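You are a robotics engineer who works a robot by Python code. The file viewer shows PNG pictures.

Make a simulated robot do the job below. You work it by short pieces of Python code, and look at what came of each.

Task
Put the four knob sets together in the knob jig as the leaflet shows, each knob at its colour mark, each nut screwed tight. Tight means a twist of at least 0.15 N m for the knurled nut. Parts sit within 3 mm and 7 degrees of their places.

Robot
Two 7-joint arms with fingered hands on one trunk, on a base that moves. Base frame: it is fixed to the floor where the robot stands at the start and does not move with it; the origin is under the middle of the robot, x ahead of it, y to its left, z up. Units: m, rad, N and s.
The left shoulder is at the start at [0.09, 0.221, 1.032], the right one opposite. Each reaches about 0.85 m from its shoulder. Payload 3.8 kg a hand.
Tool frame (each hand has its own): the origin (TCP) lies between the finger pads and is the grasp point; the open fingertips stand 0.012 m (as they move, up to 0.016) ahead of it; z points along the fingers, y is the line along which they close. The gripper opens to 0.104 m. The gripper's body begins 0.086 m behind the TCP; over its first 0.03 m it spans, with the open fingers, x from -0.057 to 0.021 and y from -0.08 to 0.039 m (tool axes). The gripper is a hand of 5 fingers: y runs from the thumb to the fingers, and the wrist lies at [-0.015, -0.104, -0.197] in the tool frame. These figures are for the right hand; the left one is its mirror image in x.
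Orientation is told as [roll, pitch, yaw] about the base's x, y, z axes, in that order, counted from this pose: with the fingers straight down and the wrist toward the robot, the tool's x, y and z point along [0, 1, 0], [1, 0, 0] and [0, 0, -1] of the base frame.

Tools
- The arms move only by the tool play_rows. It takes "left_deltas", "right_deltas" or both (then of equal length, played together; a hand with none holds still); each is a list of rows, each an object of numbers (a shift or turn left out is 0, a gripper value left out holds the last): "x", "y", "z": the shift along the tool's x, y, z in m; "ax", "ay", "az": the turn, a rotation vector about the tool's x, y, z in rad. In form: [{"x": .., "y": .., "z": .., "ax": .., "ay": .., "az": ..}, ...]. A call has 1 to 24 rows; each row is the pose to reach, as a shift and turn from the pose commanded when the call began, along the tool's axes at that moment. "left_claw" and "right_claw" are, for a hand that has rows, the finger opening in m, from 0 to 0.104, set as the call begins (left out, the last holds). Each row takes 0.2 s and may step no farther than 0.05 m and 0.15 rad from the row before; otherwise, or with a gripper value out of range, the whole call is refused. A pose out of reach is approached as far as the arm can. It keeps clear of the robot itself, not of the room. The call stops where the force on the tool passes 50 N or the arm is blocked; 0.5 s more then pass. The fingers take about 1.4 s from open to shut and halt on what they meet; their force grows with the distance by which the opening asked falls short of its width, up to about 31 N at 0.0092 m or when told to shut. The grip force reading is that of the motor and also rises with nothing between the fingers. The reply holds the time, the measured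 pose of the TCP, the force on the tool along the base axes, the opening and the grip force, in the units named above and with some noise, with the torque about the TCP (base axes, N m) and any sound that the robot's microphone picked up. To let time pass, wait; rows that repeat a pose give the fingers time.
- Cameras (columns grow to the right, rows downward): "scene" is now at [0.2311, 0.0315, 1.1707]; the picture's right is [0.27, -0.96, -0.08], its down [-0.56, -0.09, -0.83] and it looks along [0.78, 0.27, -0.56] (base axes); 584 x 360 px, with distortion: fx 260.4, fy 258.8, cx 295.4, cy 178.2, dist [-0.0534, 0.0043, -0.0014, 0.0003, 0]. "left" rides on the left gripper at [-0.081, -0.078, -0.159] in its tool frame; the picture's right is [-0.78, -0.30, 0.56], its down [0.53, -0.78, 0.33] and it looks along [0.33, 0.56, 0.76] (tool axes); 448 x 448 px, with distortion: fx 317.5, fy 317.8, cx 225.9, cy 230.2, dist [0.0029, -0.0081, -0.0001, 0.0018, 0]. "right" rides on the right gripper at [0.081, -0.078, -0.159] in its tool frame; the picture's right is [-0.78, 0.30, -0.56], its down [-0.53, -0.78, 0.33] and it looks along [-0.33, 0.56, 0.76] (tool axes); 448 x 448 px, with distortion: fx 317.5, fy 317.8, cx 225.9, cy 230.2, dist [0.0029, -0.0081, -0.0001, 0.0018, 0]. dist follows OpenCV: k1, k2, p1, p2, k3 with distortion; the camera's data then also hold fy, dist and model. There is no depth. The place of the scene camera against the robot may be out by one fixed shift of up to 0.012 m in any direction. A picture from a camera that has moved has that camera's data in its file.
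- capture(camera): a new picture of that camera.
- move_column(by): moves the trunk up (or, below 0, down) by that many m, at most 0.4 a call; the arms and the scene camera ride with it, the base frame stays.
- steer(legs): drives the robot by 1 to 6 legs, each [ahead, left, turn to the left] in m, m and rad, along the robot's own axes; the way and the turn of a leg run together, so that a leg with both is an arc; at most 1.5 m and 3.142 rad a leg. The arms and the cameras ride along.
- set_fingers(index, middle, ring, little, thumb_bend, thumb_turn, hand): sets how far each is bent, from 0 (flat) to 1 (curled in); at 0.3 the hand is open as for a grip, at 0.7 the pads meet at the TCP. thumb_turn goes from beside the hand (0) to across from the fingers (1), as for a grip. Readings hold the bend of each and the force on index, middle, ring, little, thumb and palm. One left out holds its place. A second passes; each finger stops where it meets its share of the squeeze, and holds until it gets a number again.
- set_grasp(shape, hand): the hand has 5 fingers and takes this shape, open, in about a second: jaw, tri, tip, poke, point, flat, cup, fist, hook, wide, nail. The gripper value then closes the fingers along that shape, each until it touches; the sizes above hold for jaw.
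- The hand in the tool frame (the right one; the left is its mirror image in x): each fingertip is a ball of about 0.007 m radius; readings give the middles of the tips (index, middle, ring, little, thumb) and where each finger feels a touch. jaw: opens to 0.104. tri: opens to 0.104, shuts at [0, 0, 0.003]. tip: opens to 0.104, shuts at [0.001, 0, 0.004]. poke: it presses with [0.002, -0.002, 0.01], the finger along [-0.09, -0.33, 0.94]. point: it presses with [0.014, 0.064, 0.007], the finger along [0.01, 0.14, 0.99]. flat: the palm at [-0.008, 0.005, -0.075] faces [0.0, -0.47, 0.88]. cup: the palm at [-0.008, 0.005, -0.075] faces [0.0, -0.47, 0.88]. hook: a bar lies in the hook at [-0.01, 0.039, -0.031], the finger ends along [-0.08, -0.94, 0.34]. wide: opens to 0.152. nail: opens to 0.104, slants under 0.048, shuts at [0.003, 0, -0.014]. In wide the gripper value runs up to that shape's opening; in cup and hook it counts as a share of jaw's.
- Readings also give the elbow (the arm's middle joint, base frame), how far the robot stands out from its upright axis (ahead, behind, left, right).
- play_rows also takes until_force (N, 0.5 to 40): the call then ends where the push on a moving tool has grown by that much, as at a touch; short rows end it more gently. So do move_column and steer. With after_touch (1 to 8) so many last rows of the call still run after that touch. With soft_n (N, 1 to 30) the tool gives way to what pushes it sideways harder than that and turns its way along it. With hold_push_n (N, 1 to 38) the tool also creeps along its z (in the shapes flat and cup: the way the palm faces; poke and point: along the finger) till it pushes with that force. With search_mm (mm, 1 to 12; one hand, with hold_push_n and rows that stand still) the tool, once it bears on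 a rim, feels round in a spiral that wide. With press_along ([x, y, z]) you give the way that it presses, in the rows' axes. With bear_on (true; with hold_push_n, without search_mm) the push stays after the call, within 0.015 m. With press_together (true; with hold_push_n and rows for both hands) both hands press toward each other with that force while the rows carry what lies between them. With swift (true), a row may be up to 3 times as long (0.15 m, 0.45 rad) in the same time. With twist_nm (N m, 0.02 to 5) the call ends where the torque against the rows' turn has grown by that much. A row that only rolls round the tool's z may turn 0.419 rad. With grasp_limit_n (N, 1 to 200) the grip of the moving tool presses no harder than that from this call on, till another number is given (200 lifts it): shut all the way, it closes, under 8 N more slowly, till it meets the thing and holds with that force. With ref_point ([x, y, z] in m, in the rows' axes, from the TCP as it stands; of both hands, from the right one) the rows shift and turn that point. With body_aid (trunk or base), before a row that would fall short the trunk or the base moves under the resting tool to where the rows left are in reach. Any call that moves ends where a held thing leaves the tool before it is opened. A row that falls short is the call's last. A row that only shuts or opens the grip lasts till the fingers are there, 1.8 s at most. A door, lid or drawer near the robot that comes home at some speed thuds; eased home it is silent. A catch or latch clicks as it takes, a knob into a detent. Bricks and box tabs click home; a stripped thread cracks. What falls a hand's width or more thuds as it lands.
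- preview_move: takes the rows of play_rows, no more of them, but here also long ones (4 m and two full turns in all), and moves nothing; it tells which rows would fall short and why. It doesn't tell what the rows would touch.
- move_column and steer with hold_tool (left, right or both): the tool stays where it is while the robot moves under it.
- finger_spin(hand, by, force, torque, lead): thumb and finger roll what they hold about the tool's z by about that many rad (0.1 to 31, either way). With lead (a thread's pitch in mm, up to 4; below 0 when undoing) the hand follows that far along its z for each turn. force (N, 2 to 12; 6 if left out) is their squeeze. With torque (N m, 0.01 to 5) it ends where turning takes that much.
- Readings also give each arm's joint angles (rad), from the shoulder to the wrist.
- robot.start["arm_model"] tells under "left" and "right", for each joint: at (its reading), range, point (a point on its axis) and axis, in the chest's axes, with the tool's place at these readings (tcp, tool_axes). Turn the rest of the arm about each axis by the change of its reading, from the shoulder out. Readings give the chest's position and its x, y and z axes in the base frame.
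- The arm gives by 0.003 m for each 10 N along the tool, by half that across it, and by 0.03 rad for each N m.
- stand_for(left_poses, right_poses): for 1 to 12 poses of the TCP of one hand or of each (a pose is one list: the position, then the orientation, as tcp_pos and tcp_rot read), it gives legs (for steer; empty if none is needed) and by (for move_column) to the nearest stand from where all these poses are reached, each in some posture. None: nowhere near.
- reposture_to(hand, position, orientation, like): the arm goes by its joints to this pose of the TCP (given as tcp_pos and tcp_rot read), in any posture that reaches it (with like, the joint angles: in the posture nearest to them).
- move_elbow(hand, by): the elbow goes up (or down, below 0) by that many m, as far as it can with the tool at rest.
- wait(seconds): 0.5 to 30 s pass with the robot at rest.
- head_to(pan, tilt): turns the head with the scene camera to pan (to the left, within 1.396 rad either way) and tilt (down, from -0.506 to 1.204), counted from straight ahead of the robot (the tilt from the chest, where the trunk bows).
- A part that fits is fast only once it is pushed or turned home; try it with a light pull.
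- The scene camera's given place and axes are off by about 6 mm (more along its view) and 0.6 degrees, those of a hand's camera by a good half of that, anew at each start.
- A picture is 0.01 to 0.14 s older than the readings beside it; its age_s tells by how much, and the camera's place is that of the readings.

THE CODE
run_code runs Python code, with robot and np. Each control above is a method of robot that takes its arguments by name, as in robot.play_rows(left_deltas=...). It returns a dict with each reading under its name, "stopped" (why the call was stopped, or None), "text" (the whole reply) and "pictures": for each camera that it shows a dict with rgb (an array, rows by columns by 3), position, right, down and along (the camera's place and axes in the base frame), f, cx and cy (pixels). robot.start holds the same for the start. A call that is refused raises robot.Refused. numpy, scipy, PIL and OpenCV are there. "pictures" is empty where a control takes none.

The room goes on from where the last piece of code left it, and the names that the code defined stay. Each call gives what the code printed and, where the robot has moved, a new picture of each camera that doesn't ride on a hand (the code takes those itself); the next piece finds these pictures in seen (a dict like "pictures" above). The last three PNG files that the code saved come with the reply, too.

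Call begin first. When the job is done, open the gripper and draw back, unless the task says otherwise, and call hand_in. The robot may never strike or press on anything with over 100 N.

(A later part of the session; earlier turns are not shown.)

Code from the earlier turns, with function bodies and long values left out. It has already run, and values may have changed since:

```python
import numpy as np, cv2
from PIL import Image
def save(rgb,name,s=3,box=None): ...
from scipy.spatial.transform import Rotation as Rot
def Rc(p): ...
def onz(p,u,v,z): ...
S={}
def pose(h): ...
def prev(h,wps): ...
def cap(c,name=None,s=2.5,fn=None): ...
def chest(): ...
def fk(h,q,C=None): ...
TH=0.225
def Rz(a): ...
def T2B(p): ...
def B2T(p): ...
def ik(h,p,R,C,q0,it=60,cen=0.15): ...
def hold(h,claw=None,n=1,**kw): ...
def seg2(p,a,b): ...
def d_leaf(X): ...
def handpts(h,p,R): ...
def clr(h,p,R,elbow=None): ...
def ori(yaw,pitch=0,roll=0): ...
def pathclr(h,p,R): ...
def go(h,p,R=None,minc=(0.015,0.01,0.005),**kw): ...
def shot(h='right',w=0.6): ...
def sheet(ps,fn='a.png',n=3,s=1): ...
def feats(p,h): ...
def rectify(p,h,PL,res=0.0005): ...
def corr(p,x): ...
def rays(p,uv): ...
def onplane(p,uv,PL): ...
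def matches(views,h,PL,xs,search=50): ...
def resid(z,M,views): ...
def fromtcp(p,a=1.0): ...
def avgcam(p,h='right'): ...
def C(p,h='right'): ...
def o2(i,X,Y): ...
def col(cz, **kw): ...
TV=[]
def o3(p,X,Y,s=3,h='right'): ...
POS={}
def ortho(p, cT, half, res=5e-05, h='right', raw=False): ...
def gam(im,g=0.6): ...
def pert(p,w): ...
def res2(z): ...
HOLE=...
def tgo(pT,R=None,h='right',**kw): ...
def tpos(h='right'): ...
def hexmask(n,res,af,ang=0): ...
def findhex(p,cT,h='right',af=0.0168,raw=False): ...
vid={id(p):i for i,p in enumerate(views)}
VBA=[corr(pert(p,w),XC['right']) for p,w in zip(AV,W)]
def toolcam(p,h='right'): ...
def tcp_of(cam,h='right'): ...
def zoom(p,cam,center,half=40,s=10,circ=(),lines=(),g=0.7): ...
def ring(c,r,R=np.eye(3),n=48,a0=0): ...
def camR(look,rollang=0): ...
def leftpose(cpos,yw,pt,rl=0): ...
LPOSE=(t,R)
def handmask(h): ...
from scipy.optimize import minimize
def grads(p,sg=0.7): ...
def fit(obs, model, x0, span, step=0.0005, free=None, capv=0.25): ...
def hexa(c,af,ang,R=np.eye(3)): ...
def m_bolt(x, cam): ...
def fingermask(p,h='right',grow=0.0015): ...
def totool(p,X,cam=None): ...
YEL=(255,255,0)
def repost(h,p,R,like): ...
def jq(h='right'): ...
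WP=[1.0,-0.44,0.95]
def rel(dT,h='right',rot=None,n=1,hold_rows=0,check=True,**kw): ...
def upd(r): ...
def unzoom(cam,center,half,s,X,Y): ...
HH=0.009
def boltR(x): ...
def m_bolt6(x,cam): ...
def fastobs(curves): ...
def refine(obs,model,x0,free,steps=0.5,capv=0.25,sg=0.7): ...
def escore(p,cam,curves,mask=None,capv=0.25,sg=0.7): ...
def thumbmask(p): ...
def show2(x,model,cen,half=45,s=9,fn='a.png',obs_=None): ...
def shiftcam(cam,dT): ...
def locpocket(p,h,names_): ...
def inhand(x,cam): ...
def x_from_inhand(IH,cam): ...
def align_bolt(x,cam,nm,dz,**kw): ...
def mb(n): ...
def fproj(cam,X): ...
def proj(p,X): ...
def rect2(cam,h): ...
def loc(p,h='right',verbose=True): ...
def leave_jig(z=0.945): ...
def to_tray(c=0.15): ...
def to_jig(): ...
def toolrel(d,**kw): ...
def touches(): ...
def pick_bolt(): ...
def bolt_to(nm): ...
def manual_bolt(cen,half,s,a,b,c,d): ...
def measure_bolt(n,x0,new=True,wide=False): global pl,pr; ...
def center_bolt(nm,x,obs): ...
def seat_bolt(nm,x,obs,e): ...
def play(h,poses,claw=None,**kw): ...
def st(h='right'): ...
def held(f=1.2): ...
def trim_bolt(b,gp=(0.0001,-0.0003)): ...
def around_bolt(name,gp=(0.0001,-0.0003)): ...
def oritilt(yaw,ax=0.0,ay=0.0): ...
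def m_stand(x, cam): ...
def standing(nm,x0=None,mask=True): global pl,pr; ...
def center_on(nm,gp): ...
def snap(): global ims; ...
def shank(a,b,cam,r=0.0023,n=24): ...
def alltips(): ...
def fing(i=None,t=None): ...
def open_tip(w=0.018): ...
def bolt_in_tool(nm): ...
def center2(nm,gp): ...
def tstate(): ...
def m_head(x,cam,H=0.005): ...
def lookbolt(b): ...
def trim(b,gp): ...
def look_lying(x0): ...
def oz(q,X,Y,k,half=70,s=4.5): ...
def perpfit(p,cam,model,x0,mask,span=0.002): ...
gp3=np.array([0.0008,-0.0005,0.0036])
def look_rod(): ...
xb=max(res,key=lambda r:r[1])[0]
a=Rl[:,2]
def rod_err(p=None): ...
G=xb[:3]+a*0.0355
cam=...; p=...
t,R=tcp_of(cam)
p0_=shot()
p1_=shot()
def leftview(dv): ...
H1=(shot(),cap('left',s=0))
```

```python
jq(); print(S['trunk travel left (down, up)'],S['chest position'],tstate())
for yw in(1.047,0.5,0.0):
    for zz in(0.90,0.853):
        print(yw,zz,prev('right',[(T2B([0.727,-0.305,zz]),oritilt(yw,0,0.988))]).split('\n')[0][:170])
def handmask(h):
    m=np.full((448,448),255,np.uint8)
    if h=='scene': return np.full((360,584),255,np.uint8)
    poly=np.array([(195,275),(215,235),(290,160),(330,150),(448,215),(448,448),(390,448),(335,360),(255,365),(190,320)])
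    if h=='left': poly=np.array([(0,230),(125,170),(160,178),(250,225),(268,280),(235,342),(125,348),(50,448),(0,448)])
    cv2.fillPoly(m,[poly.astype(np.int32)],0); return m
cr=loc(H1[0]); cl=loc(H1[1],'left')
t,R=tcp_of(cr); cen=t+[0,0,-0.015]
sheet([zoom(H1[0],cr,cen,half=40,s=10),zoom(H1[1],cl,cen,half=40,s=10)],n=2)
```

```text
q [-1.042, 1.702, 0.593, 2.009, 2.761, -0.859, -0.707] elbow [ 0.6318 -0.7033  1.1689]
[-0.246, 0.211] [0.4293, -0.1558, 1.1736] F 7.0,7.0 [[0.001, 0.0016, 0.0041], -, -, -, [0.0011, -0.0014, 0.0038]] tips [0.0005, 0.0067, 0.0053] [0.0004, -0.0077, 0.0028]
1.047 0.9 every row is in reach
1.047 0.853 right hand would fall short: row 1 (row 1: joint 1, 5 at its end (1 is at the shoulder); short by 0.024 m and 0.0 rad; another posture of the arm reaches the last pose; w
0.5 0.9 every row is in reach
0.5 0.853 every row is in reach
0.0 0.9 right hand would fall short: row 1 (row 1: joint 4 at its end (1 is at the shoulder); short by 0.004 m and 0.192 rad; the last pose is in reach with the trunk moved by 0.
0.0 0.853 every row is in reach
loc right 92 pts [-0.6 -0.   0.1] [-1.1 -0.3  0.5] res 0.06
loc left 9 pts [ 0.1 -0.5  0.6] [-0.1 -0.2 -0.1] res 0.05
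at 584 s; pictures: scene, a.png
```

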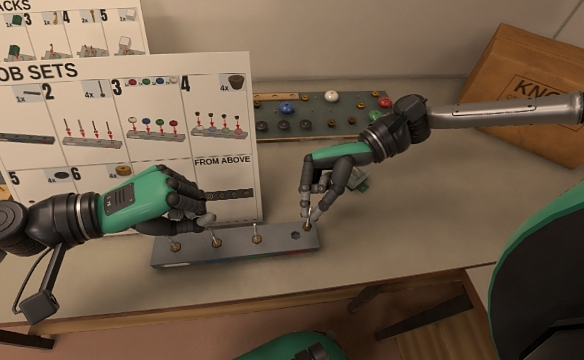

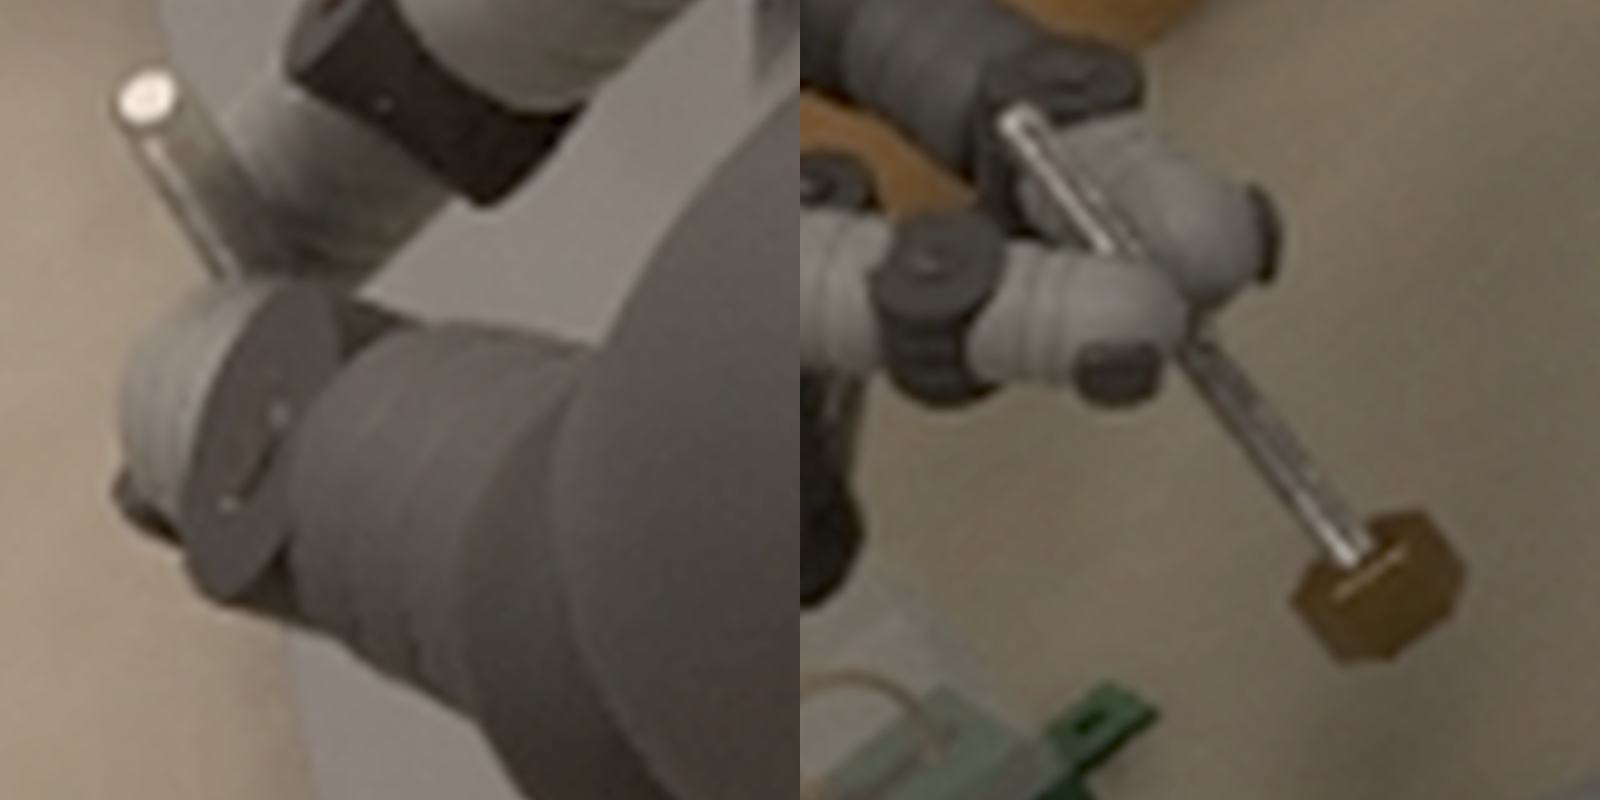

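```python
leftview(0.0)
Rq=oritilt(0.7,0,0.988); pw=T2B([0.76,-0.40,0.93]); go('right',pw,Rq,step=0.02,astep=0.08); held(); jq()
def simjoint(h,q1):
    q0=np.array(S[h+'_joint angles']); p0,Ra=pose(h); o=[]
    for s_ in np.linspace(0,1,21):
        p,R,pts,_=fk(h,q0+(q1-q0)*s_); o.append((np.linalg.norm(p-p0),np.linalg.norm(Rot.from_matrix(R@Ra.T).as_rotvec()),p[2],pts[3][2]))
    o=np.array(o); return o[:,0].max(),o[:,1].max(),o[:,2].min(),o[:,3].min()
best=None
for j2 in(1.1,0.9,0.7):
    q0=np.array(S['right_joint angles']); q0[1]=j2; q0[0]=-0.4; q0[2]=0.4; q0[4]=1.9
    q,e,mg,pts=ik('right',pw,Rq,chest(),q0,cen=0.0); sj=simjoint('right',q); print(q,round(e,4),round(mg,2),B2T(pts[3]),np.round(sj,3))
    if best is None and e<0.001 and q[1]<1.15 and sj[0]<0.04: best=q
if best is not None:
    repost('right',pw,Rq,best); jq(); st(); print(tstate())
```

```text
q [-0.853, 1.112, 0.702, 2.068, 2.325, -1.035, -0.286] elbow [ 0.4934 -0.727   1.0826]
[-0.5722  0.9262  0.5755  2.073   2.104  -1.2041 -0.132 ] 0.0 0.44 [ 0.4794 -0.7044  1.0256] [0.004 0.006 0.929 1.026]
[-0.5403  0.8958  0.5678  2.073   2.0747 -1.2325 -0.1147] 0.0 0.44 [ 0.4779 -0.6994  1.017 ] [0.005 0.006 0.929 1.017]
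[-0.4957  0.8504  0.5595  2.073   2.0327 -1.2756 -0.091 ] 0.0 0.44 [ 0.4761 -0.6915  1.0045] [0.006 0.006 0.929 1.005]
  q [-0.543, 0.888, 0.565, 2.066, 2.072, -1.234, -0.124] elbow [ 0.4774 -0.6965  1.0172]
right T [ 0.7596 -0.3997  0.9297] rpy [ 0.987 -0.004  0.697] F [-1.  -0.6 -0.7] M [-0.01, 0.04, 0.0] w 0.0 ff [6.7, 0.1, 0.0, 0.0, 6.7, 0.1]
F 6.7,6.7 [[0.0012, 0.0023, 0.0033], -, -, -, [0.0018, -0.0032, 0.0041]] tips [0.0015, 0.0062, 0.0051] [0.0023, -0.0082, 0.0035]
at 588 s; pictures: scene
```

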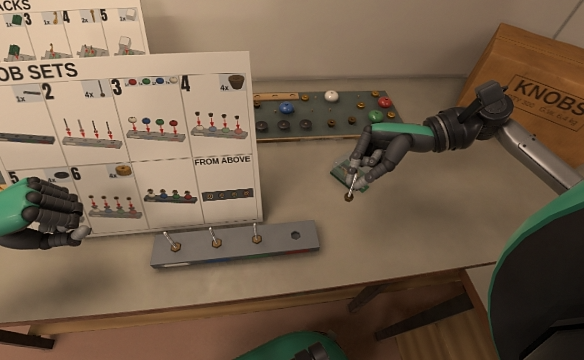

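```python
def col(cz,**kw):
    by=cz+S['trunk travel left (down, up)'][0]
    if abs(by)>0.004:
        r=upd(robot.move_column(by=float(by),**kw))
        if r['stopped'] or abs(cz+S['trunk travel left (down, up)'][0])>0.03: raise Exception('column '+str(r['stopped'])+str(S['trunk travel left (down, up)']))
col(0.42,hold_tool='both'); held(); jq()
leftview(-0.14)
HV=[]
for yw in(0.0,0.52,1.047):
    tgo([0.727,-0.305,0.885],oritilt(yw,0,0.988),step=0.02,astep=0.08); held(); HV.append((shot(),cap('left',s=0))); loc(HV[-1][0]); loc(HV[-1][1],'left'); print(clr('right',*pose('right'),S['right_elbow']))
jq()
def virt(cam,Ti,Tr):
    D=Tr[1]@Ti[1].T; q=dict(cam); q['position']=Tr[0]+D@(cam['position']-Ti[0]); q['right'],q['down'],q['along']=(D@Rc(cam)).T; return q
Tr=tcp_of(HV[-1][0]['loc'])
obs=[(l,virt(l['loc'],tcp_of(r['loc']),Tr),None) for r,l in HV]
x0=np.r_[B2T(Tr[0]+Tr[1]@gp3)-[0,0,0.0355],0,0,0]
rng=np.random.default_rng(0); c=[]
for k in range(2000):
    y=x0+rng.normal(size=6)*[.002,.002,.001,.0015,.0015,.002]; c.append((sum(escore(p,cc,m_bolt6(y,cc),m,0.15,1.0) for p,cc,m in obs),y))
c.sort(key=lambda a:-a[0]); res=[refine(obs,m_bolt6,refine(obs,m_bolt6,y,[0,1,2,3,4,5])[0],[0,1,2,3,4,5]) for _,y in c[:6]]
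for y,sc in res: print(y[:3],y[3:]*[30,30,100],round(sc,4))
x=max(res,key=lambda r:r[1])[0]
ob4=obs+[(HV[-1][0],HV[-1][0]['loc'],None)]
sheet([zoom(p,c,T2B(x[:3])+[0,0,0.024],half=40,s=8,lines=[(L,YEL) for L in m_bolt6(x,c)]) for p,c,m in ob4],n=2)
```

```text
q [-0.279, 0.756, 0.037, 1.539, 1.953, -1.196, -0.517] elbow [ 0.4863 -0.6554  1.1336]
loc right 107 pts [ 0.3 -0.2  0.9] [-0.6  0.2 -1. ] res 0.04
loc left 9 pts [ 0.6 -0.5  1.4] [-0.  -0.5 -0.1] res 0.05
(0.073, np.float64(0.48), np.float64(0.067))
loc right 139 pts [ 0.  -0.5  0.4] [-1.7 -0.1 -0.9] res 0.05
loc left 9 pts [ 0.6 -0.5  1.4] [-0.  -0.5 -0.1] res 0.04
(0.066, np.float64(0.44), np.float64(0.067))
loc right 89 pts [0.2 0.4 0.9] [-1.1 -0.8 -0.5] res 0.05
loc left 9 pts [ 0.6 -0.4  1.4] [-0.  -0.5 -0.1] res 0.04
(0.051, np.float64(0.374), np.float64(0.066))
  q [0.044, 0.597, -0.304, 1.349, 1.775, -1.33, -0.616] elbow [ 0.537  -0.5944  1.1056]
[ 0.7221 -0.3035  0.8502] [0.0418 0.0782 0.3928] 0.1344
[ 0.7222 -0.3037  0.8502] [0.0392 0.0784 0.3491] 0.1343
[ 0.7221 -0.3037  0.8502] [0.0396 0.0781 0.3505] 0.1343
[ 0.7222 -0.3037  0.8502] [0.0384 0.0784 0.3509] 0.1343
[ 0.7221 -0.3037  0.8502] [0.0391 0.0776 0.3505] 0.1343
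[ 0.7222 -0.3037  0.8502] [0.0391 0.0775 0.3505] 0.1343
at 600 s; pictures: scene, a.png
```

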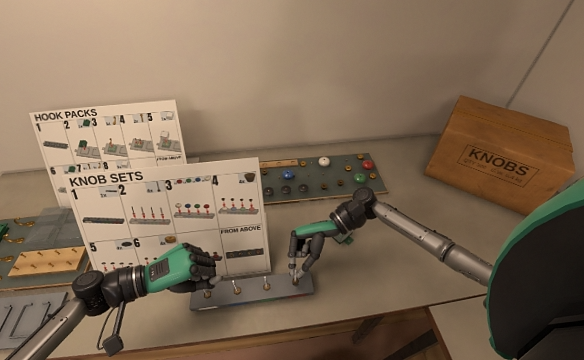

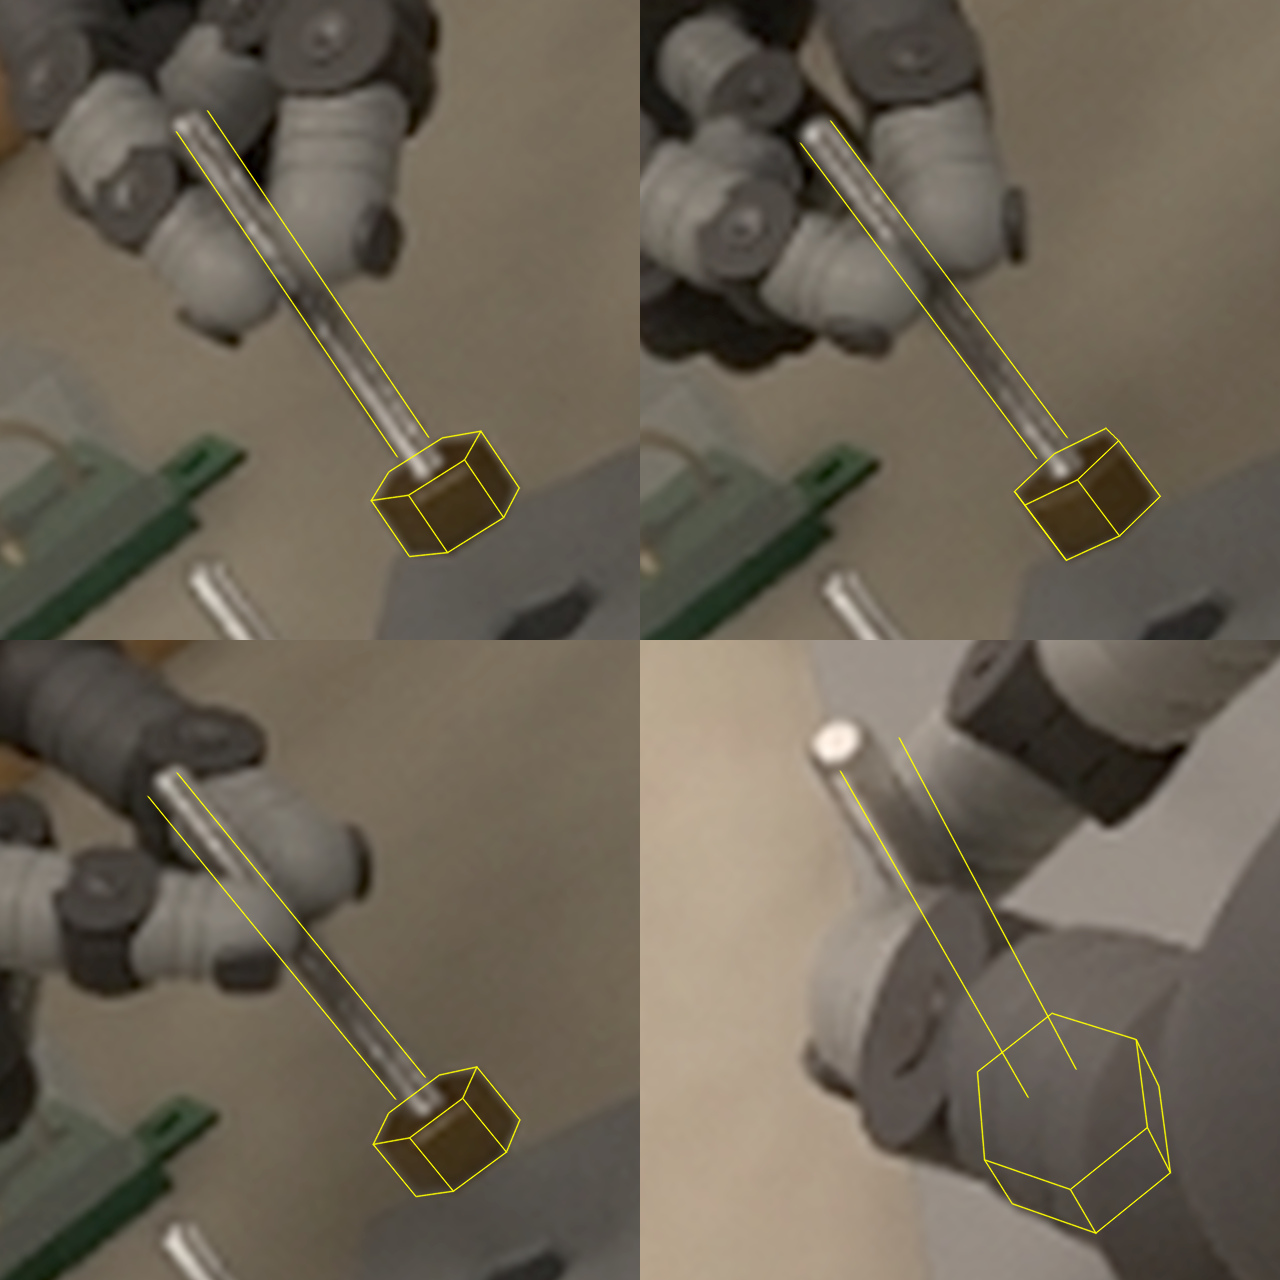

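```python
def leftfix(p):
    cam=p['loc']; X=findhex(cam,HOLE['red'],raw=True); print('red pocket seen by left at',None if X is None else np.round((X-HOLE['red'])*1000,1)); return cam if X is None else shiftcam(cam,HOLE['red']-X)
def m_tipcap(x,cam):
    c=T2B(x[:3]); R=boltR(x); return [ring(c+R[:,2]*0.056,0.0014,R,n=16)]
def m_mixed(x,cam): return m_tipcap(x,cam)+shank(T2B(x[:3])+boltR(x)[:,2]*0.04,T2B(x[:3])+boltR(x)[:,2]*0.054,cam,n=8) if cam.get('isR') else m_bolt6(x,cam)
obs=[(l,virt(leftfix(l),tcp_of(r['loc']),Tr),None) for r,l in HV]
cR=dict(HV[-1][0]['loc']); cR['isR']=True
tipuv=np.array(unzoom(cR,T2B(x[:3])+[0,0,0.024],40,8,838-640,742-640))
def tot(y):
    tp_=T2B(y[:3])+boltR(y)[:,2]*0.056
    return -sum(escore(p,c,m_bolt6(y,c),m) for p,c,m in obs)+0.01*np.sum((proj(cR,tp_)[0]-tipuv)**2)
for it in range(3):
    r=minimize(lambda d:tot(x+d*0.001),np.zeros(6),method='Nelder-Mead',options=dict(initial_simplex=np.r_[np.zeros((1,6)),np.eye(6)*0.5],xatol=0.02,fatol=1e-5,maxfev=900)); x=x+r.x*0.001; print(x[:3],x[3:]*[30,30,100],-r.fun/3)
ob4=obs+[(HV[-1][0],cR,None)]
sheet([zoom(p,c,T2B(x[:3])+[0,0,0.024],half=36,s=8,lines=[(L,YEL) for L in m_bolt6(x,c)+m_tipcap(x,c)]) for p,c,m in ob4],n=2)
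```

```text
red pocket seen by left at [ 0.4 -0.2  0. ]
red pocket seen by left at [-0.2 -0.3  0. ]
red pocket seen by left at None
[ 0.7225 -0.3037  0.8502] [0.0316 0.0477 0.408 ] 0.12827584010618498
[ 0.7225 -0.3037  0.8502] [0.0312 0.0472 0.4046] 0.12829833698462004
[ 0.7225 -0.3037  0.8501] [0.0312 0.0469 0.4014] 0.12830210385269733
at 600 s; pictures: a.png
```

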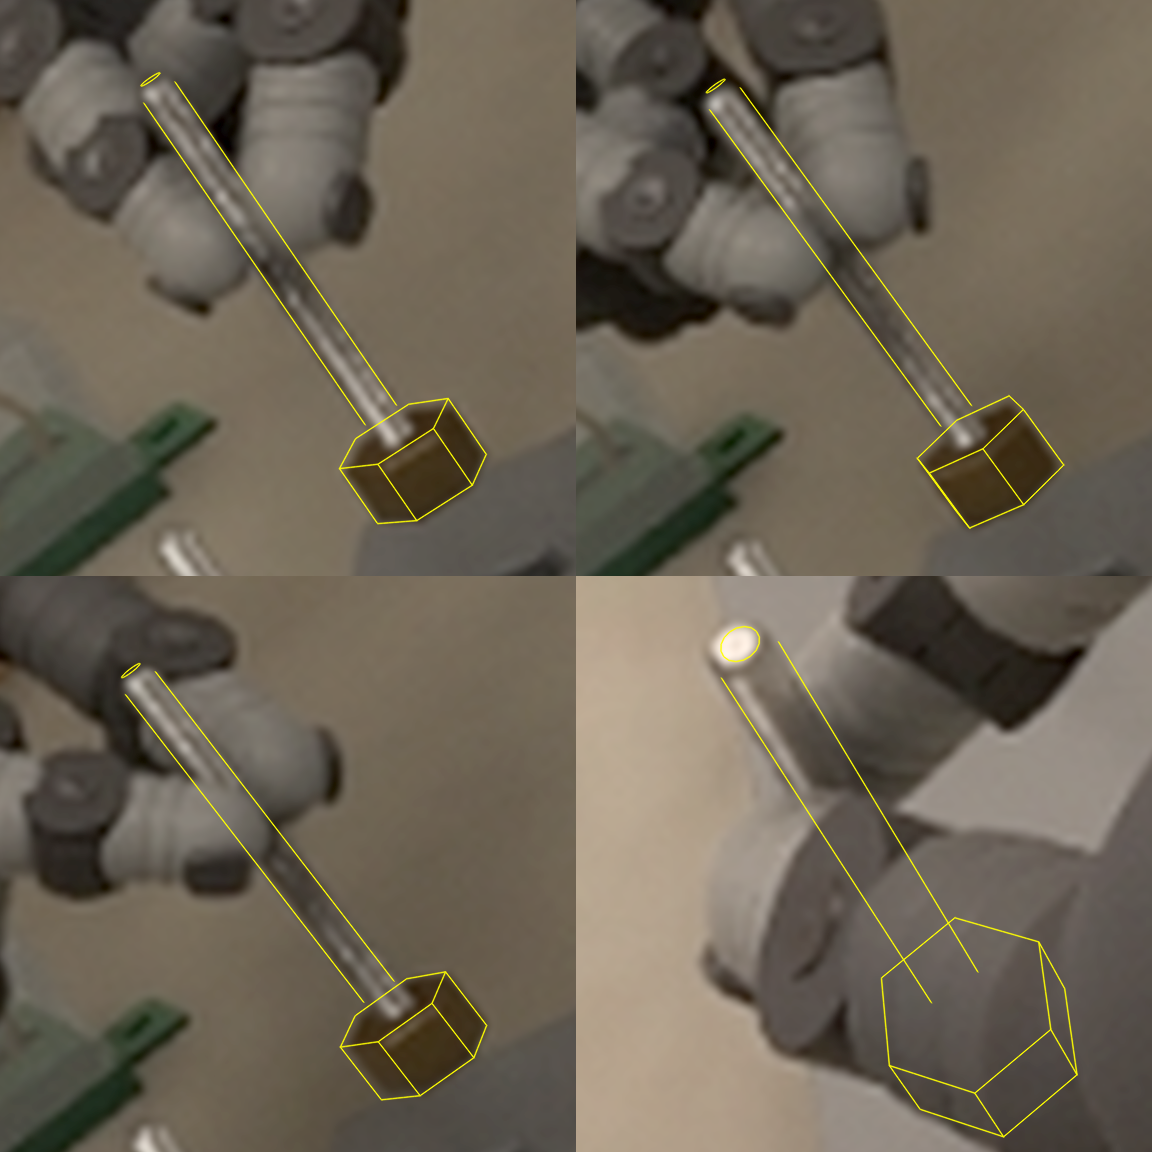

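```python
x[5]=0.38/100; IH=inhand(x,cR); cr=cR
for dz in(0.008,0.003,0.003,0.003):
    align_bolt(x,cr,'red',dz,n=4); held()
    pr=shot(); pl=cap('left',s=0); cr=loc(pr,verbose=False); cl=loc(pl,'left',verbose=False); x=x_from_inhand(IH,cr)
    xl_,sc=perpfit(pl,cl,m_bolt6,x,None,span=0.001)
    e=x[:3]-B2T(boltR(x)[:,2])*HH-HOLE['red']; print('by hand pose',np.round(e*1000,1),np.round(x[3:]*[30,30,100],3),'left camera sees it shifted by',np.round((xl_-x)[:3]*1000,1))
    if dz<0.004 and np.abs(e[:2]).max()<0.0005: break
st(); print(clr('right',*pose('right'),S['right_elbow']))
obs=[(pr,cr,None),(pl,cl,None)]
show2(x,mb('red'),T2B(x[:3])+[0,0,0.012],half=40,s=10)
```

```text
by hand pose [-0.2  0.4  7.8] [0.002 0.    0.005] left camera sees it shifted by [-0.3 -0.3  0.5]
by hand pose [0.4 0.3 3.1] [0.002 0.    0.004] left camera sees it shifted by [-0.4  0.1 -0.6]
right T [ 0.7294 -0.3075  0.8683] rpy [0.932 0.    0.668] F [-0.2  0.4  0.3] M [0.01, 0.0, 0.02] w 0.0 ff [6.7, 0.0, 0.0, 0.1, 6.7, 0.0]
(0.057, np.float64(0.428), np.float64(0.054))
at 604 s; pictures: scene, a.png
```

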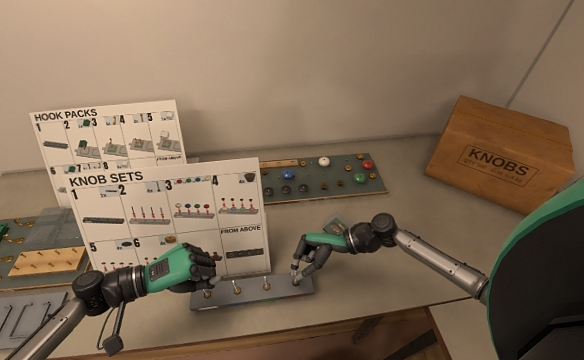

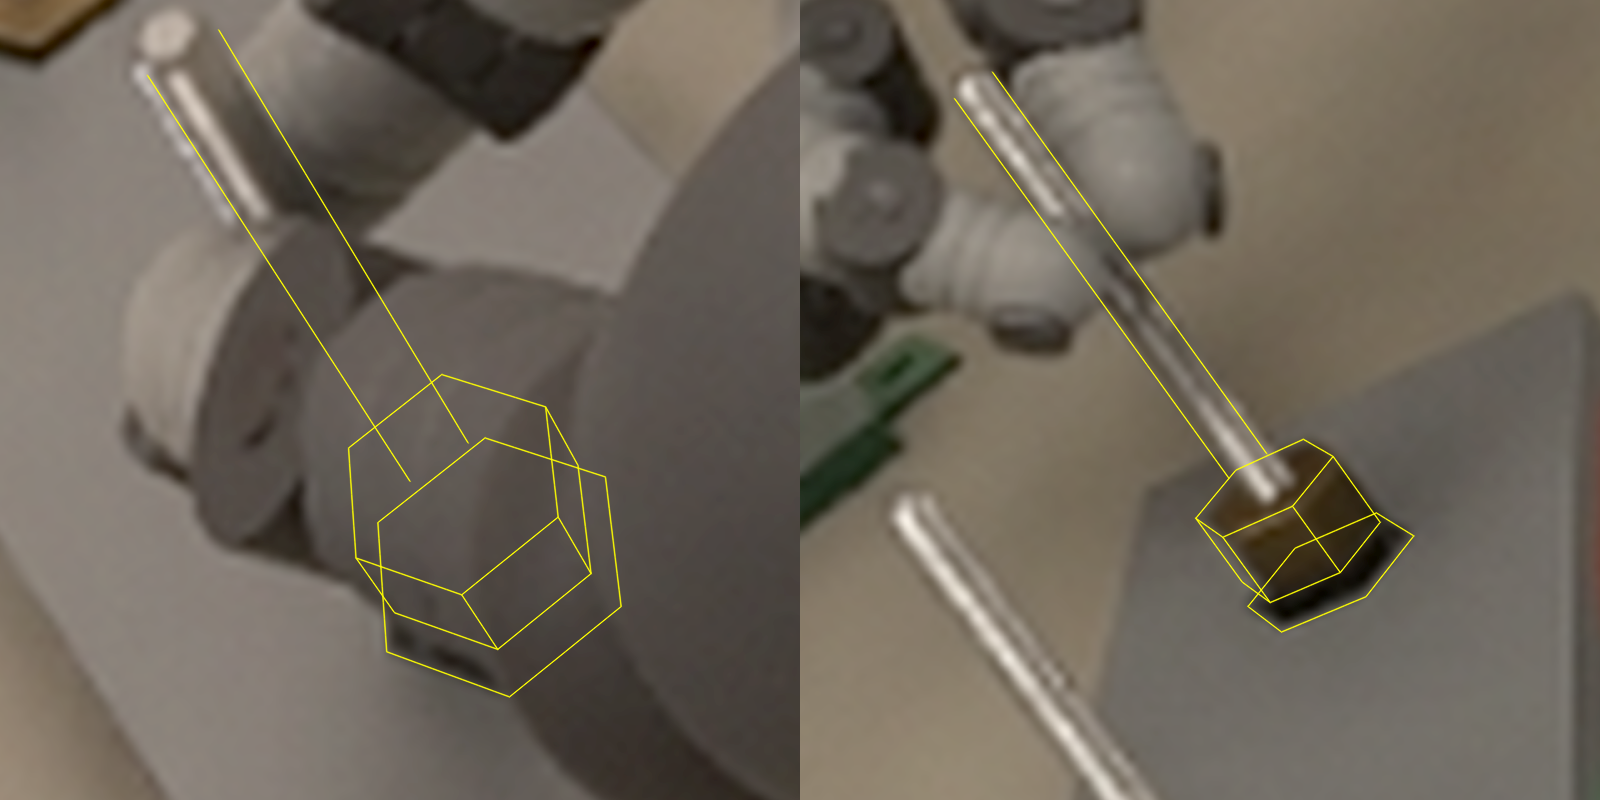

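```python
rel([-0.0001,-0.0002,-0.0102],n=10,until_force=2.5); st(); print(tstate())
pr=shot(); pl=cap('left',s=0); obs=[(pr,loc(pr),None),(pl,loc(pl,'left'),None)]
show2(np.r_[HOLE['red']+[0,0,0.0015],0,0,0],m_stand,T2B(HOLE['red'])+[0,0,0.02],half=40,s=8)
```

```text
right T [ 0.7297 -0.3074  0.8575] rpy [0.932 0.    0.668] F [ 0.3  0.7 -0.5] M [0.0, -0.01, -0.01] w 0.0 ff [6.9, 0.1, 0.0, 0.0, 6.8, 0.0]
F 6.9,6.8 [[0.0026, 0.001, 0.0046], -, -, -, [0.0013, -0.0025, 0.0044]] tips [0.0015, 0.0061, 0.0046] [0.001, -0.0083, 0.0032]
loc right 102 pts [ 0.1 -0.3  0.2] [-2.8 -0.   0.3] res 0.05
loc left 9 pts [ 0.5 -0.4  1.2] [-0.  -0.4 -0.1] res 0.04
at 607 s; pictures: scene, a.png
```

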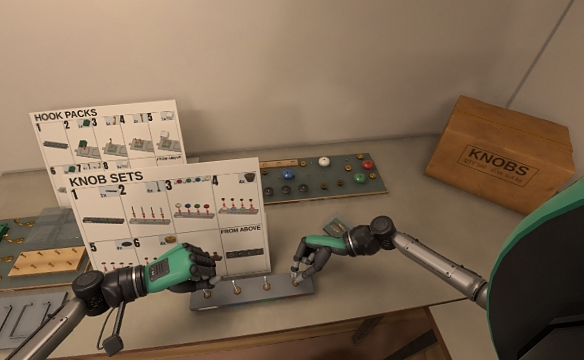

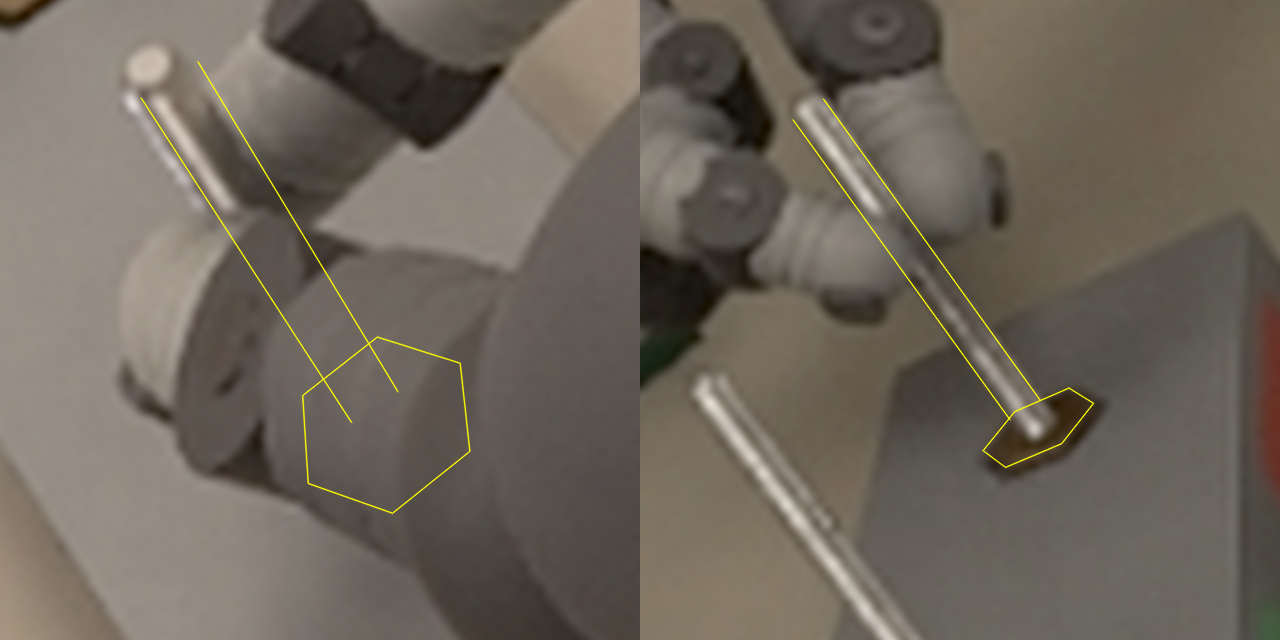

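```python
open_tip(0.024); rel([0,0,0.045],n=6); tgo([0.735,-0.33,0.93],ori(0.9),astep=0.1); leftview(0.0); jq()
def m_up(x,cam):
    c=T2B(x[:3]); return [hexa(c,0.014,TH)]+shank(c+[0,0,0.003],c+[0,0,0.054],cam)+[ring(c+[0,0,0.056],0.0014,n=12)]
tgo([0.745,-0.25,0.925],ori(0.9)); pr=shot(); pl=cap('left',s=0); obs=[(pr,loc(pr),None),(pl,loc(pl,'left'),None)]
allb=lambda x,c:sum([m_up(HOLE[k],c) for k in HOLE],[])
sheet([zoom(obs[0][0],obs[0][1],T2B([0.727,-0.2,0.84]),half=150,s=3.2,lines=[(L,YEL) for L in allb(0,obs[0][1])]),zoom(obs[1][0],obs[1][1],T2B([0.727,-0.18,0.845]),half=80,s=6,lines=[(L,YEL) for L in allb(0,obs[1][1])])],n=2)
def tiltR(a,b): return Rz(TH)@Rot.from_rotvec([a,b,0]).as_matrix()
def ellsil(c,R,a,b,cam,n=48):
    A=R@np.diag([a,a,b]); o=np.linalg.solve(A,cam['position']-c); d=np.linalg.norm(o); w=o/d; e1=np.cross(w,[0.3,0.5,0.8]); e1/=np.linalg.norm(e1); e2=np.cross(w,e1)
    t=np.linspace(0,2*np.pi,n+1); return c+(w/d+np.sqrt(1-1/d**2)*(np.outer(np.cos(t),e1)+np.outer(np.sin(t),e2)))@A.T
def m_knobfree(x,cam):
    c=T2B(x[:3]); return [ellsil(c,np.eye(3),x[3],x[4],cam),ring(c+[0,0,x[5]],x[6],n=20),ring(c+[0,0,x[7]],x[8],n=20)]
ims=[]
for nm,vs in(('blue',(2,3,4,5,6)),('white',(0,1,2,5)),('green',(0,1,2)),('red',(0,2))):
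    ob_=[(TV[i],VBA[vid[id(TV[i])]],None) for i in vs]
    y=np.r_[POS[nm][:2],0.8245,0.019,0.013,0.0125,0.004,0.0112,0.0027]
    for it in range(3): y,sc=refine(ob_,m_knobfree,y,list(range(9)),steps=0.6,capv=0.12)
    print(nm,np.round(y*1000,1),round(sc,3)); POS['k'+nm]=y[:3].copy()
    ims+=[zoom(p,c,T2B(y[:3]),half=36,s=6,lines=[(L,YEL) for L in m_knobfree(y,c)]) for p,c,m in ob_[:2]]
sheet(ims,'b.png',n=4)
```

```text
q [-0.368, 0.862, -0.239, 2.26, 0.602, -0.913, 0.065] elbow [ 0.4802 -0.6747  1.1573]
loc right 93 pts [-0.   0.6 -0.2] [-0.7 -0.3  0.7] res 0.03
loc left 37 pts [-0.1 -0.1  0.9] [-0.3 -0.9 -0.8] res 0.04
blue [1093.8 -332.4  823.2   19.8   13.5   10.     3.6   10.     3.6] 0.091
white [1139.7 -466.9  823.9   19.5   15.2   10.     3.    10.     3. ] 0.116
green [1043.7 -567.3  825.2   19.6   12.9    9.1    3.6    9.1    3.6] 0.089
red [1102.1 -614.4  825.4   19.4   13.1   10.6    3.5   10.7    3.6] 0.099
at 616 s; pictures: scene, a.png, b.png
```

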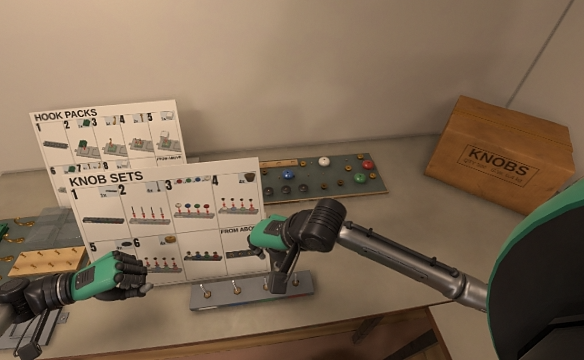

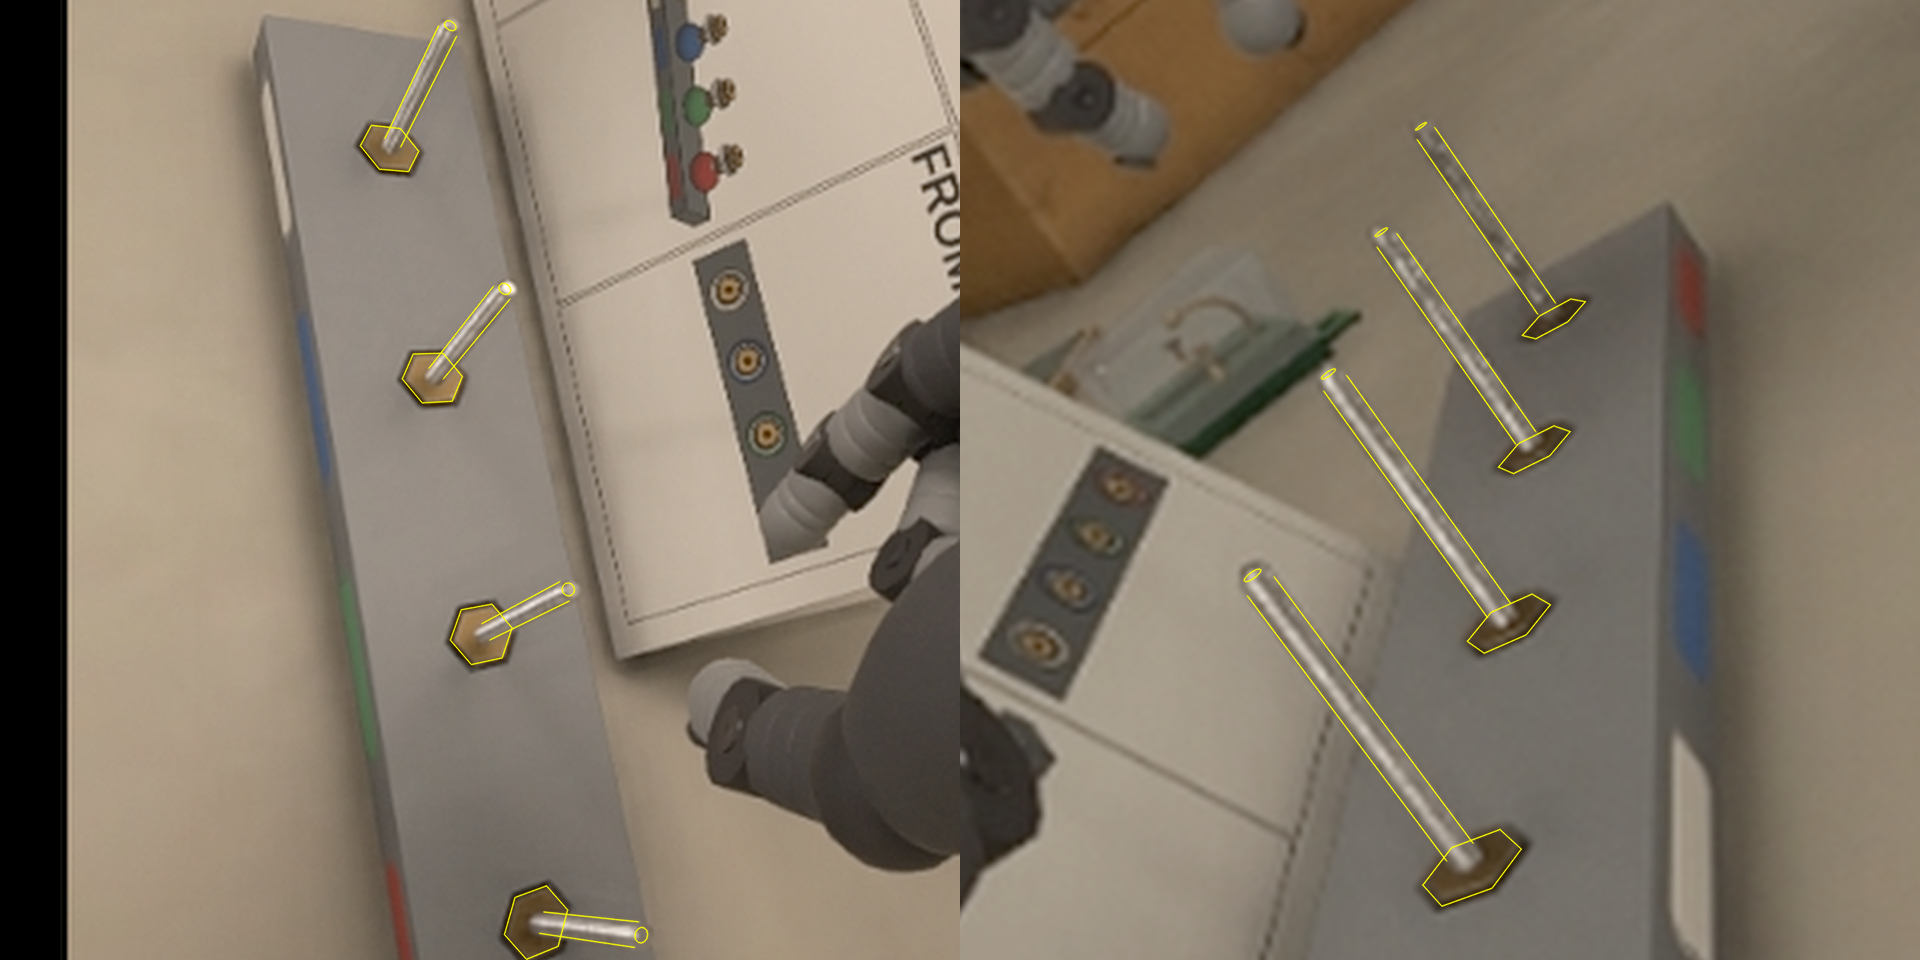

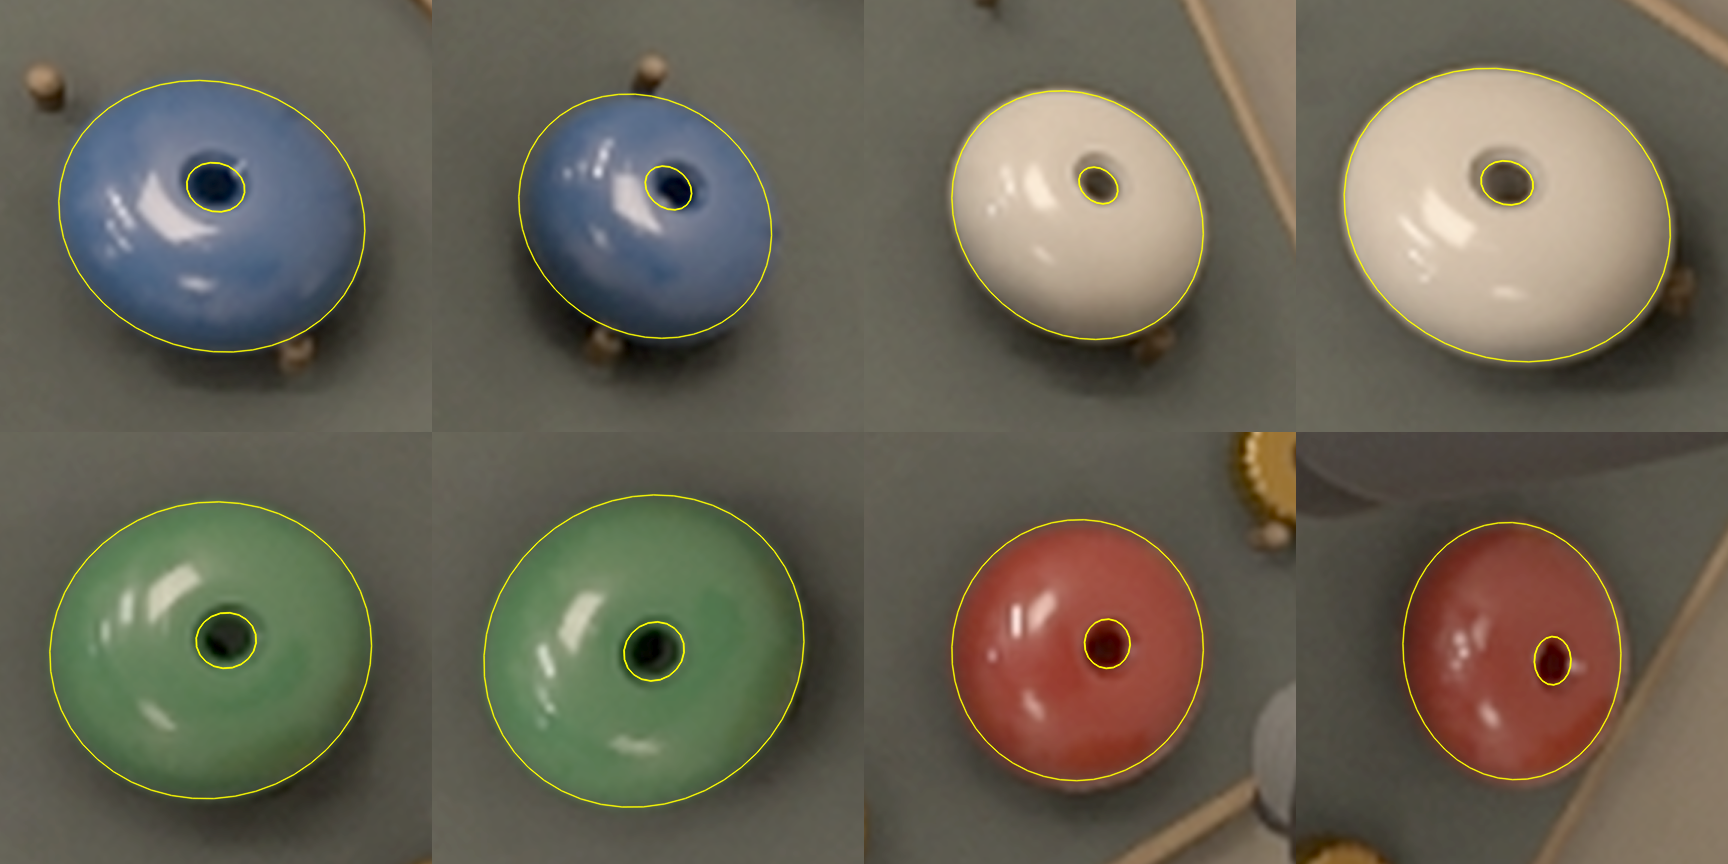

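```python
KA,KB=0.0199,0.0135
def m_knob(x,cam):
    c=T2B(x[:3]); R=tiltR(x[3]*12,x[4]*12); return [ellsil(c,R,KA,KB,cam),ring(c+R[:,2]*0.0105,0.003,R,n=20),ring(c+R[:,2]*0.0105,0.003,R,n=20)]
for k in('white','blue','green','red'): POS['k'+k][2]=0.8245
pegs=[POS[k][:2] for k in('pin','pin2','pin3','pin4')]+[B2T(onz(*o3(TV[i],X,Y),0.8185))[:2] for i,X,Y in((2,266,556),(0,452,440),(0,532,616),(0,612,791))]
print(np.round(pegs,4))
ITEM={**{'k'+k:0.02 for k in HOLE},**{'nut'+k:0.0105 for k in 'ABCD'},**{f'c{i}':0.012 for i in(1,2,3,4)},**{f'w{i}':0.0165 for i in(1,2,3,4)}}
GONE=set()
def rackd(X): 
    v=np.clip(X[1],-0.376,-0.191); u0=1.1585+(v+0.358)*0.017; return np.hypot(max(abs(X[0]-u0)-0.0135,0),X[1]-v)
def tipclear(name,yaw,w,shape):
    c=POS[name][:2]; ex=np.array([-np.sin(yaw),np.cos(yaw)]); ey=np.array([np.cos(yaw),np.sin(yaw)]); y=w/2+0.0085
    T=[c-ey*y]+([c+ey*y+ex*0.008,c+ey*y-ex*0.009] if shape=='tri' else [c+ey*y])
    return min(min([np.linalg.norm(t-POS[k][:2])-r for k,r in ITEM.items() if k!=name and k not in GONE]+[np.linalg.norm(t-g)-0.002 for g in pegs]+[rackd(t)]) for t in T)-0.007
for k in HOLE: print(k,[(round(y,1),round(tipclear('k'+k,y,0.052,'tri')*1000)) for y in np.arange(0.0,1.65,0.2)])
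```

```text
[[ 1.1469 -0.423 ]
 [ 1.0882 -0.452 ]
 [ 1.0892 -0.4019]
 [ 1.0913 -0.3016]
 [ 1.0896 -0.3528]
 [ 1.1459 -0.4876]
 [ 1.1445 -0.5505]
 [ 1.1432 -0.6138]]
white [(np.float64(0.0), 14), (np.float64(0.2), 19), (np.float64(0.4), 22), (np.float64(0.6), 15), (np.float64(0.8), 9), (np.float64(1.0), 3), (np.float64(1.2), 0), (np.float64(1.4), 4), (np.float64(1.6), 0)]
blue [(np.float64(0.0), 10), (np.float64(0.2), 9), (np.float64(0.4), 9), (np.float64(0.6), 11), (np.float64(0.8), 11), (np.float64(1.0), 6), (np.float64(1.2), 0), (np.float64(1.4), -4), (np.float64(1.6), -2)]
green [(np.float64(0.0), 9), (np.float64(0.2), 8), (np.float64(0.4), 10), (np.float64(0.6), 8), (np.float64(0.8), 9), (np.float64(1.0), 13), (np.float64(1.2), 10), (np.float64(1.4), 4), (np.float64(1.6), 0)]
red [(np.float64(0.0), -3), (np.float64(0.2), -3), (np.float64(0.4), -2), (np.float64(0.6), 0), (np.float64(0.8), 5), (np.float64(1.0), 12), (np.float64(1.2), 18), (np.float64(1.4), 17), (np.float64(1.6), 19)]
at 616 s; pictures: none, as the robot has not moved
```

```python
def fixposture(lim=1.2):
    q0=np.array(S['right_joint angles'])
    if q0[1]<lim: return
    p,R=pose('right'); assert p[2]>0.895
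    c=[]
    for j1 in(-0.3,0.3,0.8,1.2):
        for j2 in(0.8,1.0):
            g=q0.copy(); g[1]=j2; g[2]=q0[2]+q0[0]-j1 if False else -0.2; g[0]=j1
            q,e,mg,pts=ik('right',p,R,chest(),g,cen=0.0)
            if e<0.001 and q[1]<1.05 and mg>0.2 and pts[3][2]>0.94: c.append((simjoint('right',q)[0],q))
    c.sort(key=lambda a:a[0]); print('fixposture',q0,'->',c[0] if c else None)
    if not c or c[0][0]>0.03: raise Exception('posture')
    repost('right',p,R,c[0][1])
def to_tray(c=0.18):
    tgo(WP,ori(0.9)); fixposture(); col(c,hold_tool='both'); fixposture()
def to_jig():
    fixposture(); tgo(WP,ori(0.9),step=0.03); fixposture(); col(0.42,hold_tool='both')
    tgo([0.76,-0.38,0.95],ori(0.9),step=0.03); fixposture(1.45)
def trimask(p,grow=0.0015):
    m=fingermask(p,grow=grow); tc=toolcam(p); ti=np.array(p['tips'][1])
    for X in np.linspace(ti,ti+[0.0,0.02,-0.04],14):
        u=proj(tc,X)[0]; cv2.circle(m,(int(u[0]),int(u[1])),int((0.007+grow)/((X-tc['position'])@tc['along'])*317),0,-1)
    return m
def look_item(name,model,x0,span=0.003,capv=0.15,zref=None):
    p=shot(w=0.5); cam=C(p); x,sc=fit([(p,cam,trimask(p))],model,x0,span,capv=capv); tl=totool(p,T2B(x[:3]))
    print(name,x[:3],'sc',round(sc,3),'in tool',np.round(tl*1000,1)); return p,cam,x,tl
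def around(name,model,x0,yaw,gp,w,tilt=(0,0),hover=0.03,tol=(0.0008,0.001,0.001)):
    R=oritilt(yaw,*tilt); c=np.array(x0[:3]); gp=np.array(gp)
    hold('right',w,n=1,grasp_limit_n=200)
    tgo([min(c[0],1.10),min(c[1],-0.30),0.93],R); fixposture()
    go('right',T2B(c+[0,0,hover])-R@gp,R); print('clear',clr('right',*pose('right'),S['right_elbow']),S['right_joint angles'])
    p,cam,x,tl=look_item(name,model,x0)
    r=toolrel(tl-gp,n=8,until_force=3)
    for i in range(4):
        p,cam,x,tl=look_item(name,model,x,span=0.0015); e=tl-gp
        if (np.abs(e)<tol).all() or i==3: break
        toolrel(e*0.85)
    print(tstate(),S['right_mean force'])
    return p,cam,x,tl
def show1(p,cam,model,x,half=55,s=7,fn='a.png'): Image.fromarray(zoom(p,cam,T2B(x[:3]),half=half,s=s,lines=[(L,YEL) for L in model(x,cam)])).save(fn)
tgo([0.76,-0.38,0.95],ori(0.9)); to_tray()
upd(robot.set_grasp(shape='tri',hand='right'))
GK=(-0.0003,-0.0012,0.0035)
p,cam,x,tl=around('white',m_knob,np.r_[POS['kwhite'],0,0],0.5,GK,0.052); show1(p,cam,m_knob,x,half=70,s=6); alltips()
```

```text
clear (0.176, np.float64(0.058), np.float64(0.043)) [1.058, 0.805, -0.387, 1.126, 1.025, -1.232, -0.281]
white [ 1.1402 -0.4666  0.8245] sc 0.132 in tool [-0.8 -0.5 32.1]
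white [ 1.1398 -0.4672  0.8245] sc 0.123 in tool [-0.1 -3.1  3.1]
white [ 1.1395 -0.4663  0.8245] sc 0.126 in tool [-0.1 -1.9  2.6]
F 0.0,0.0 - tips [0.0079, 0.0326, 0.0037] [0.0003, -0.0337, 0.0033] [-0.16, -0.04, 0.09]
   no touch tips [0.0079, 0.0326, 0.0037] [-0.0094, 0.0332, 0.0021] [0.0003, -0.0337, 0.0033]
at 632 s; pictures: scene, a.png
```

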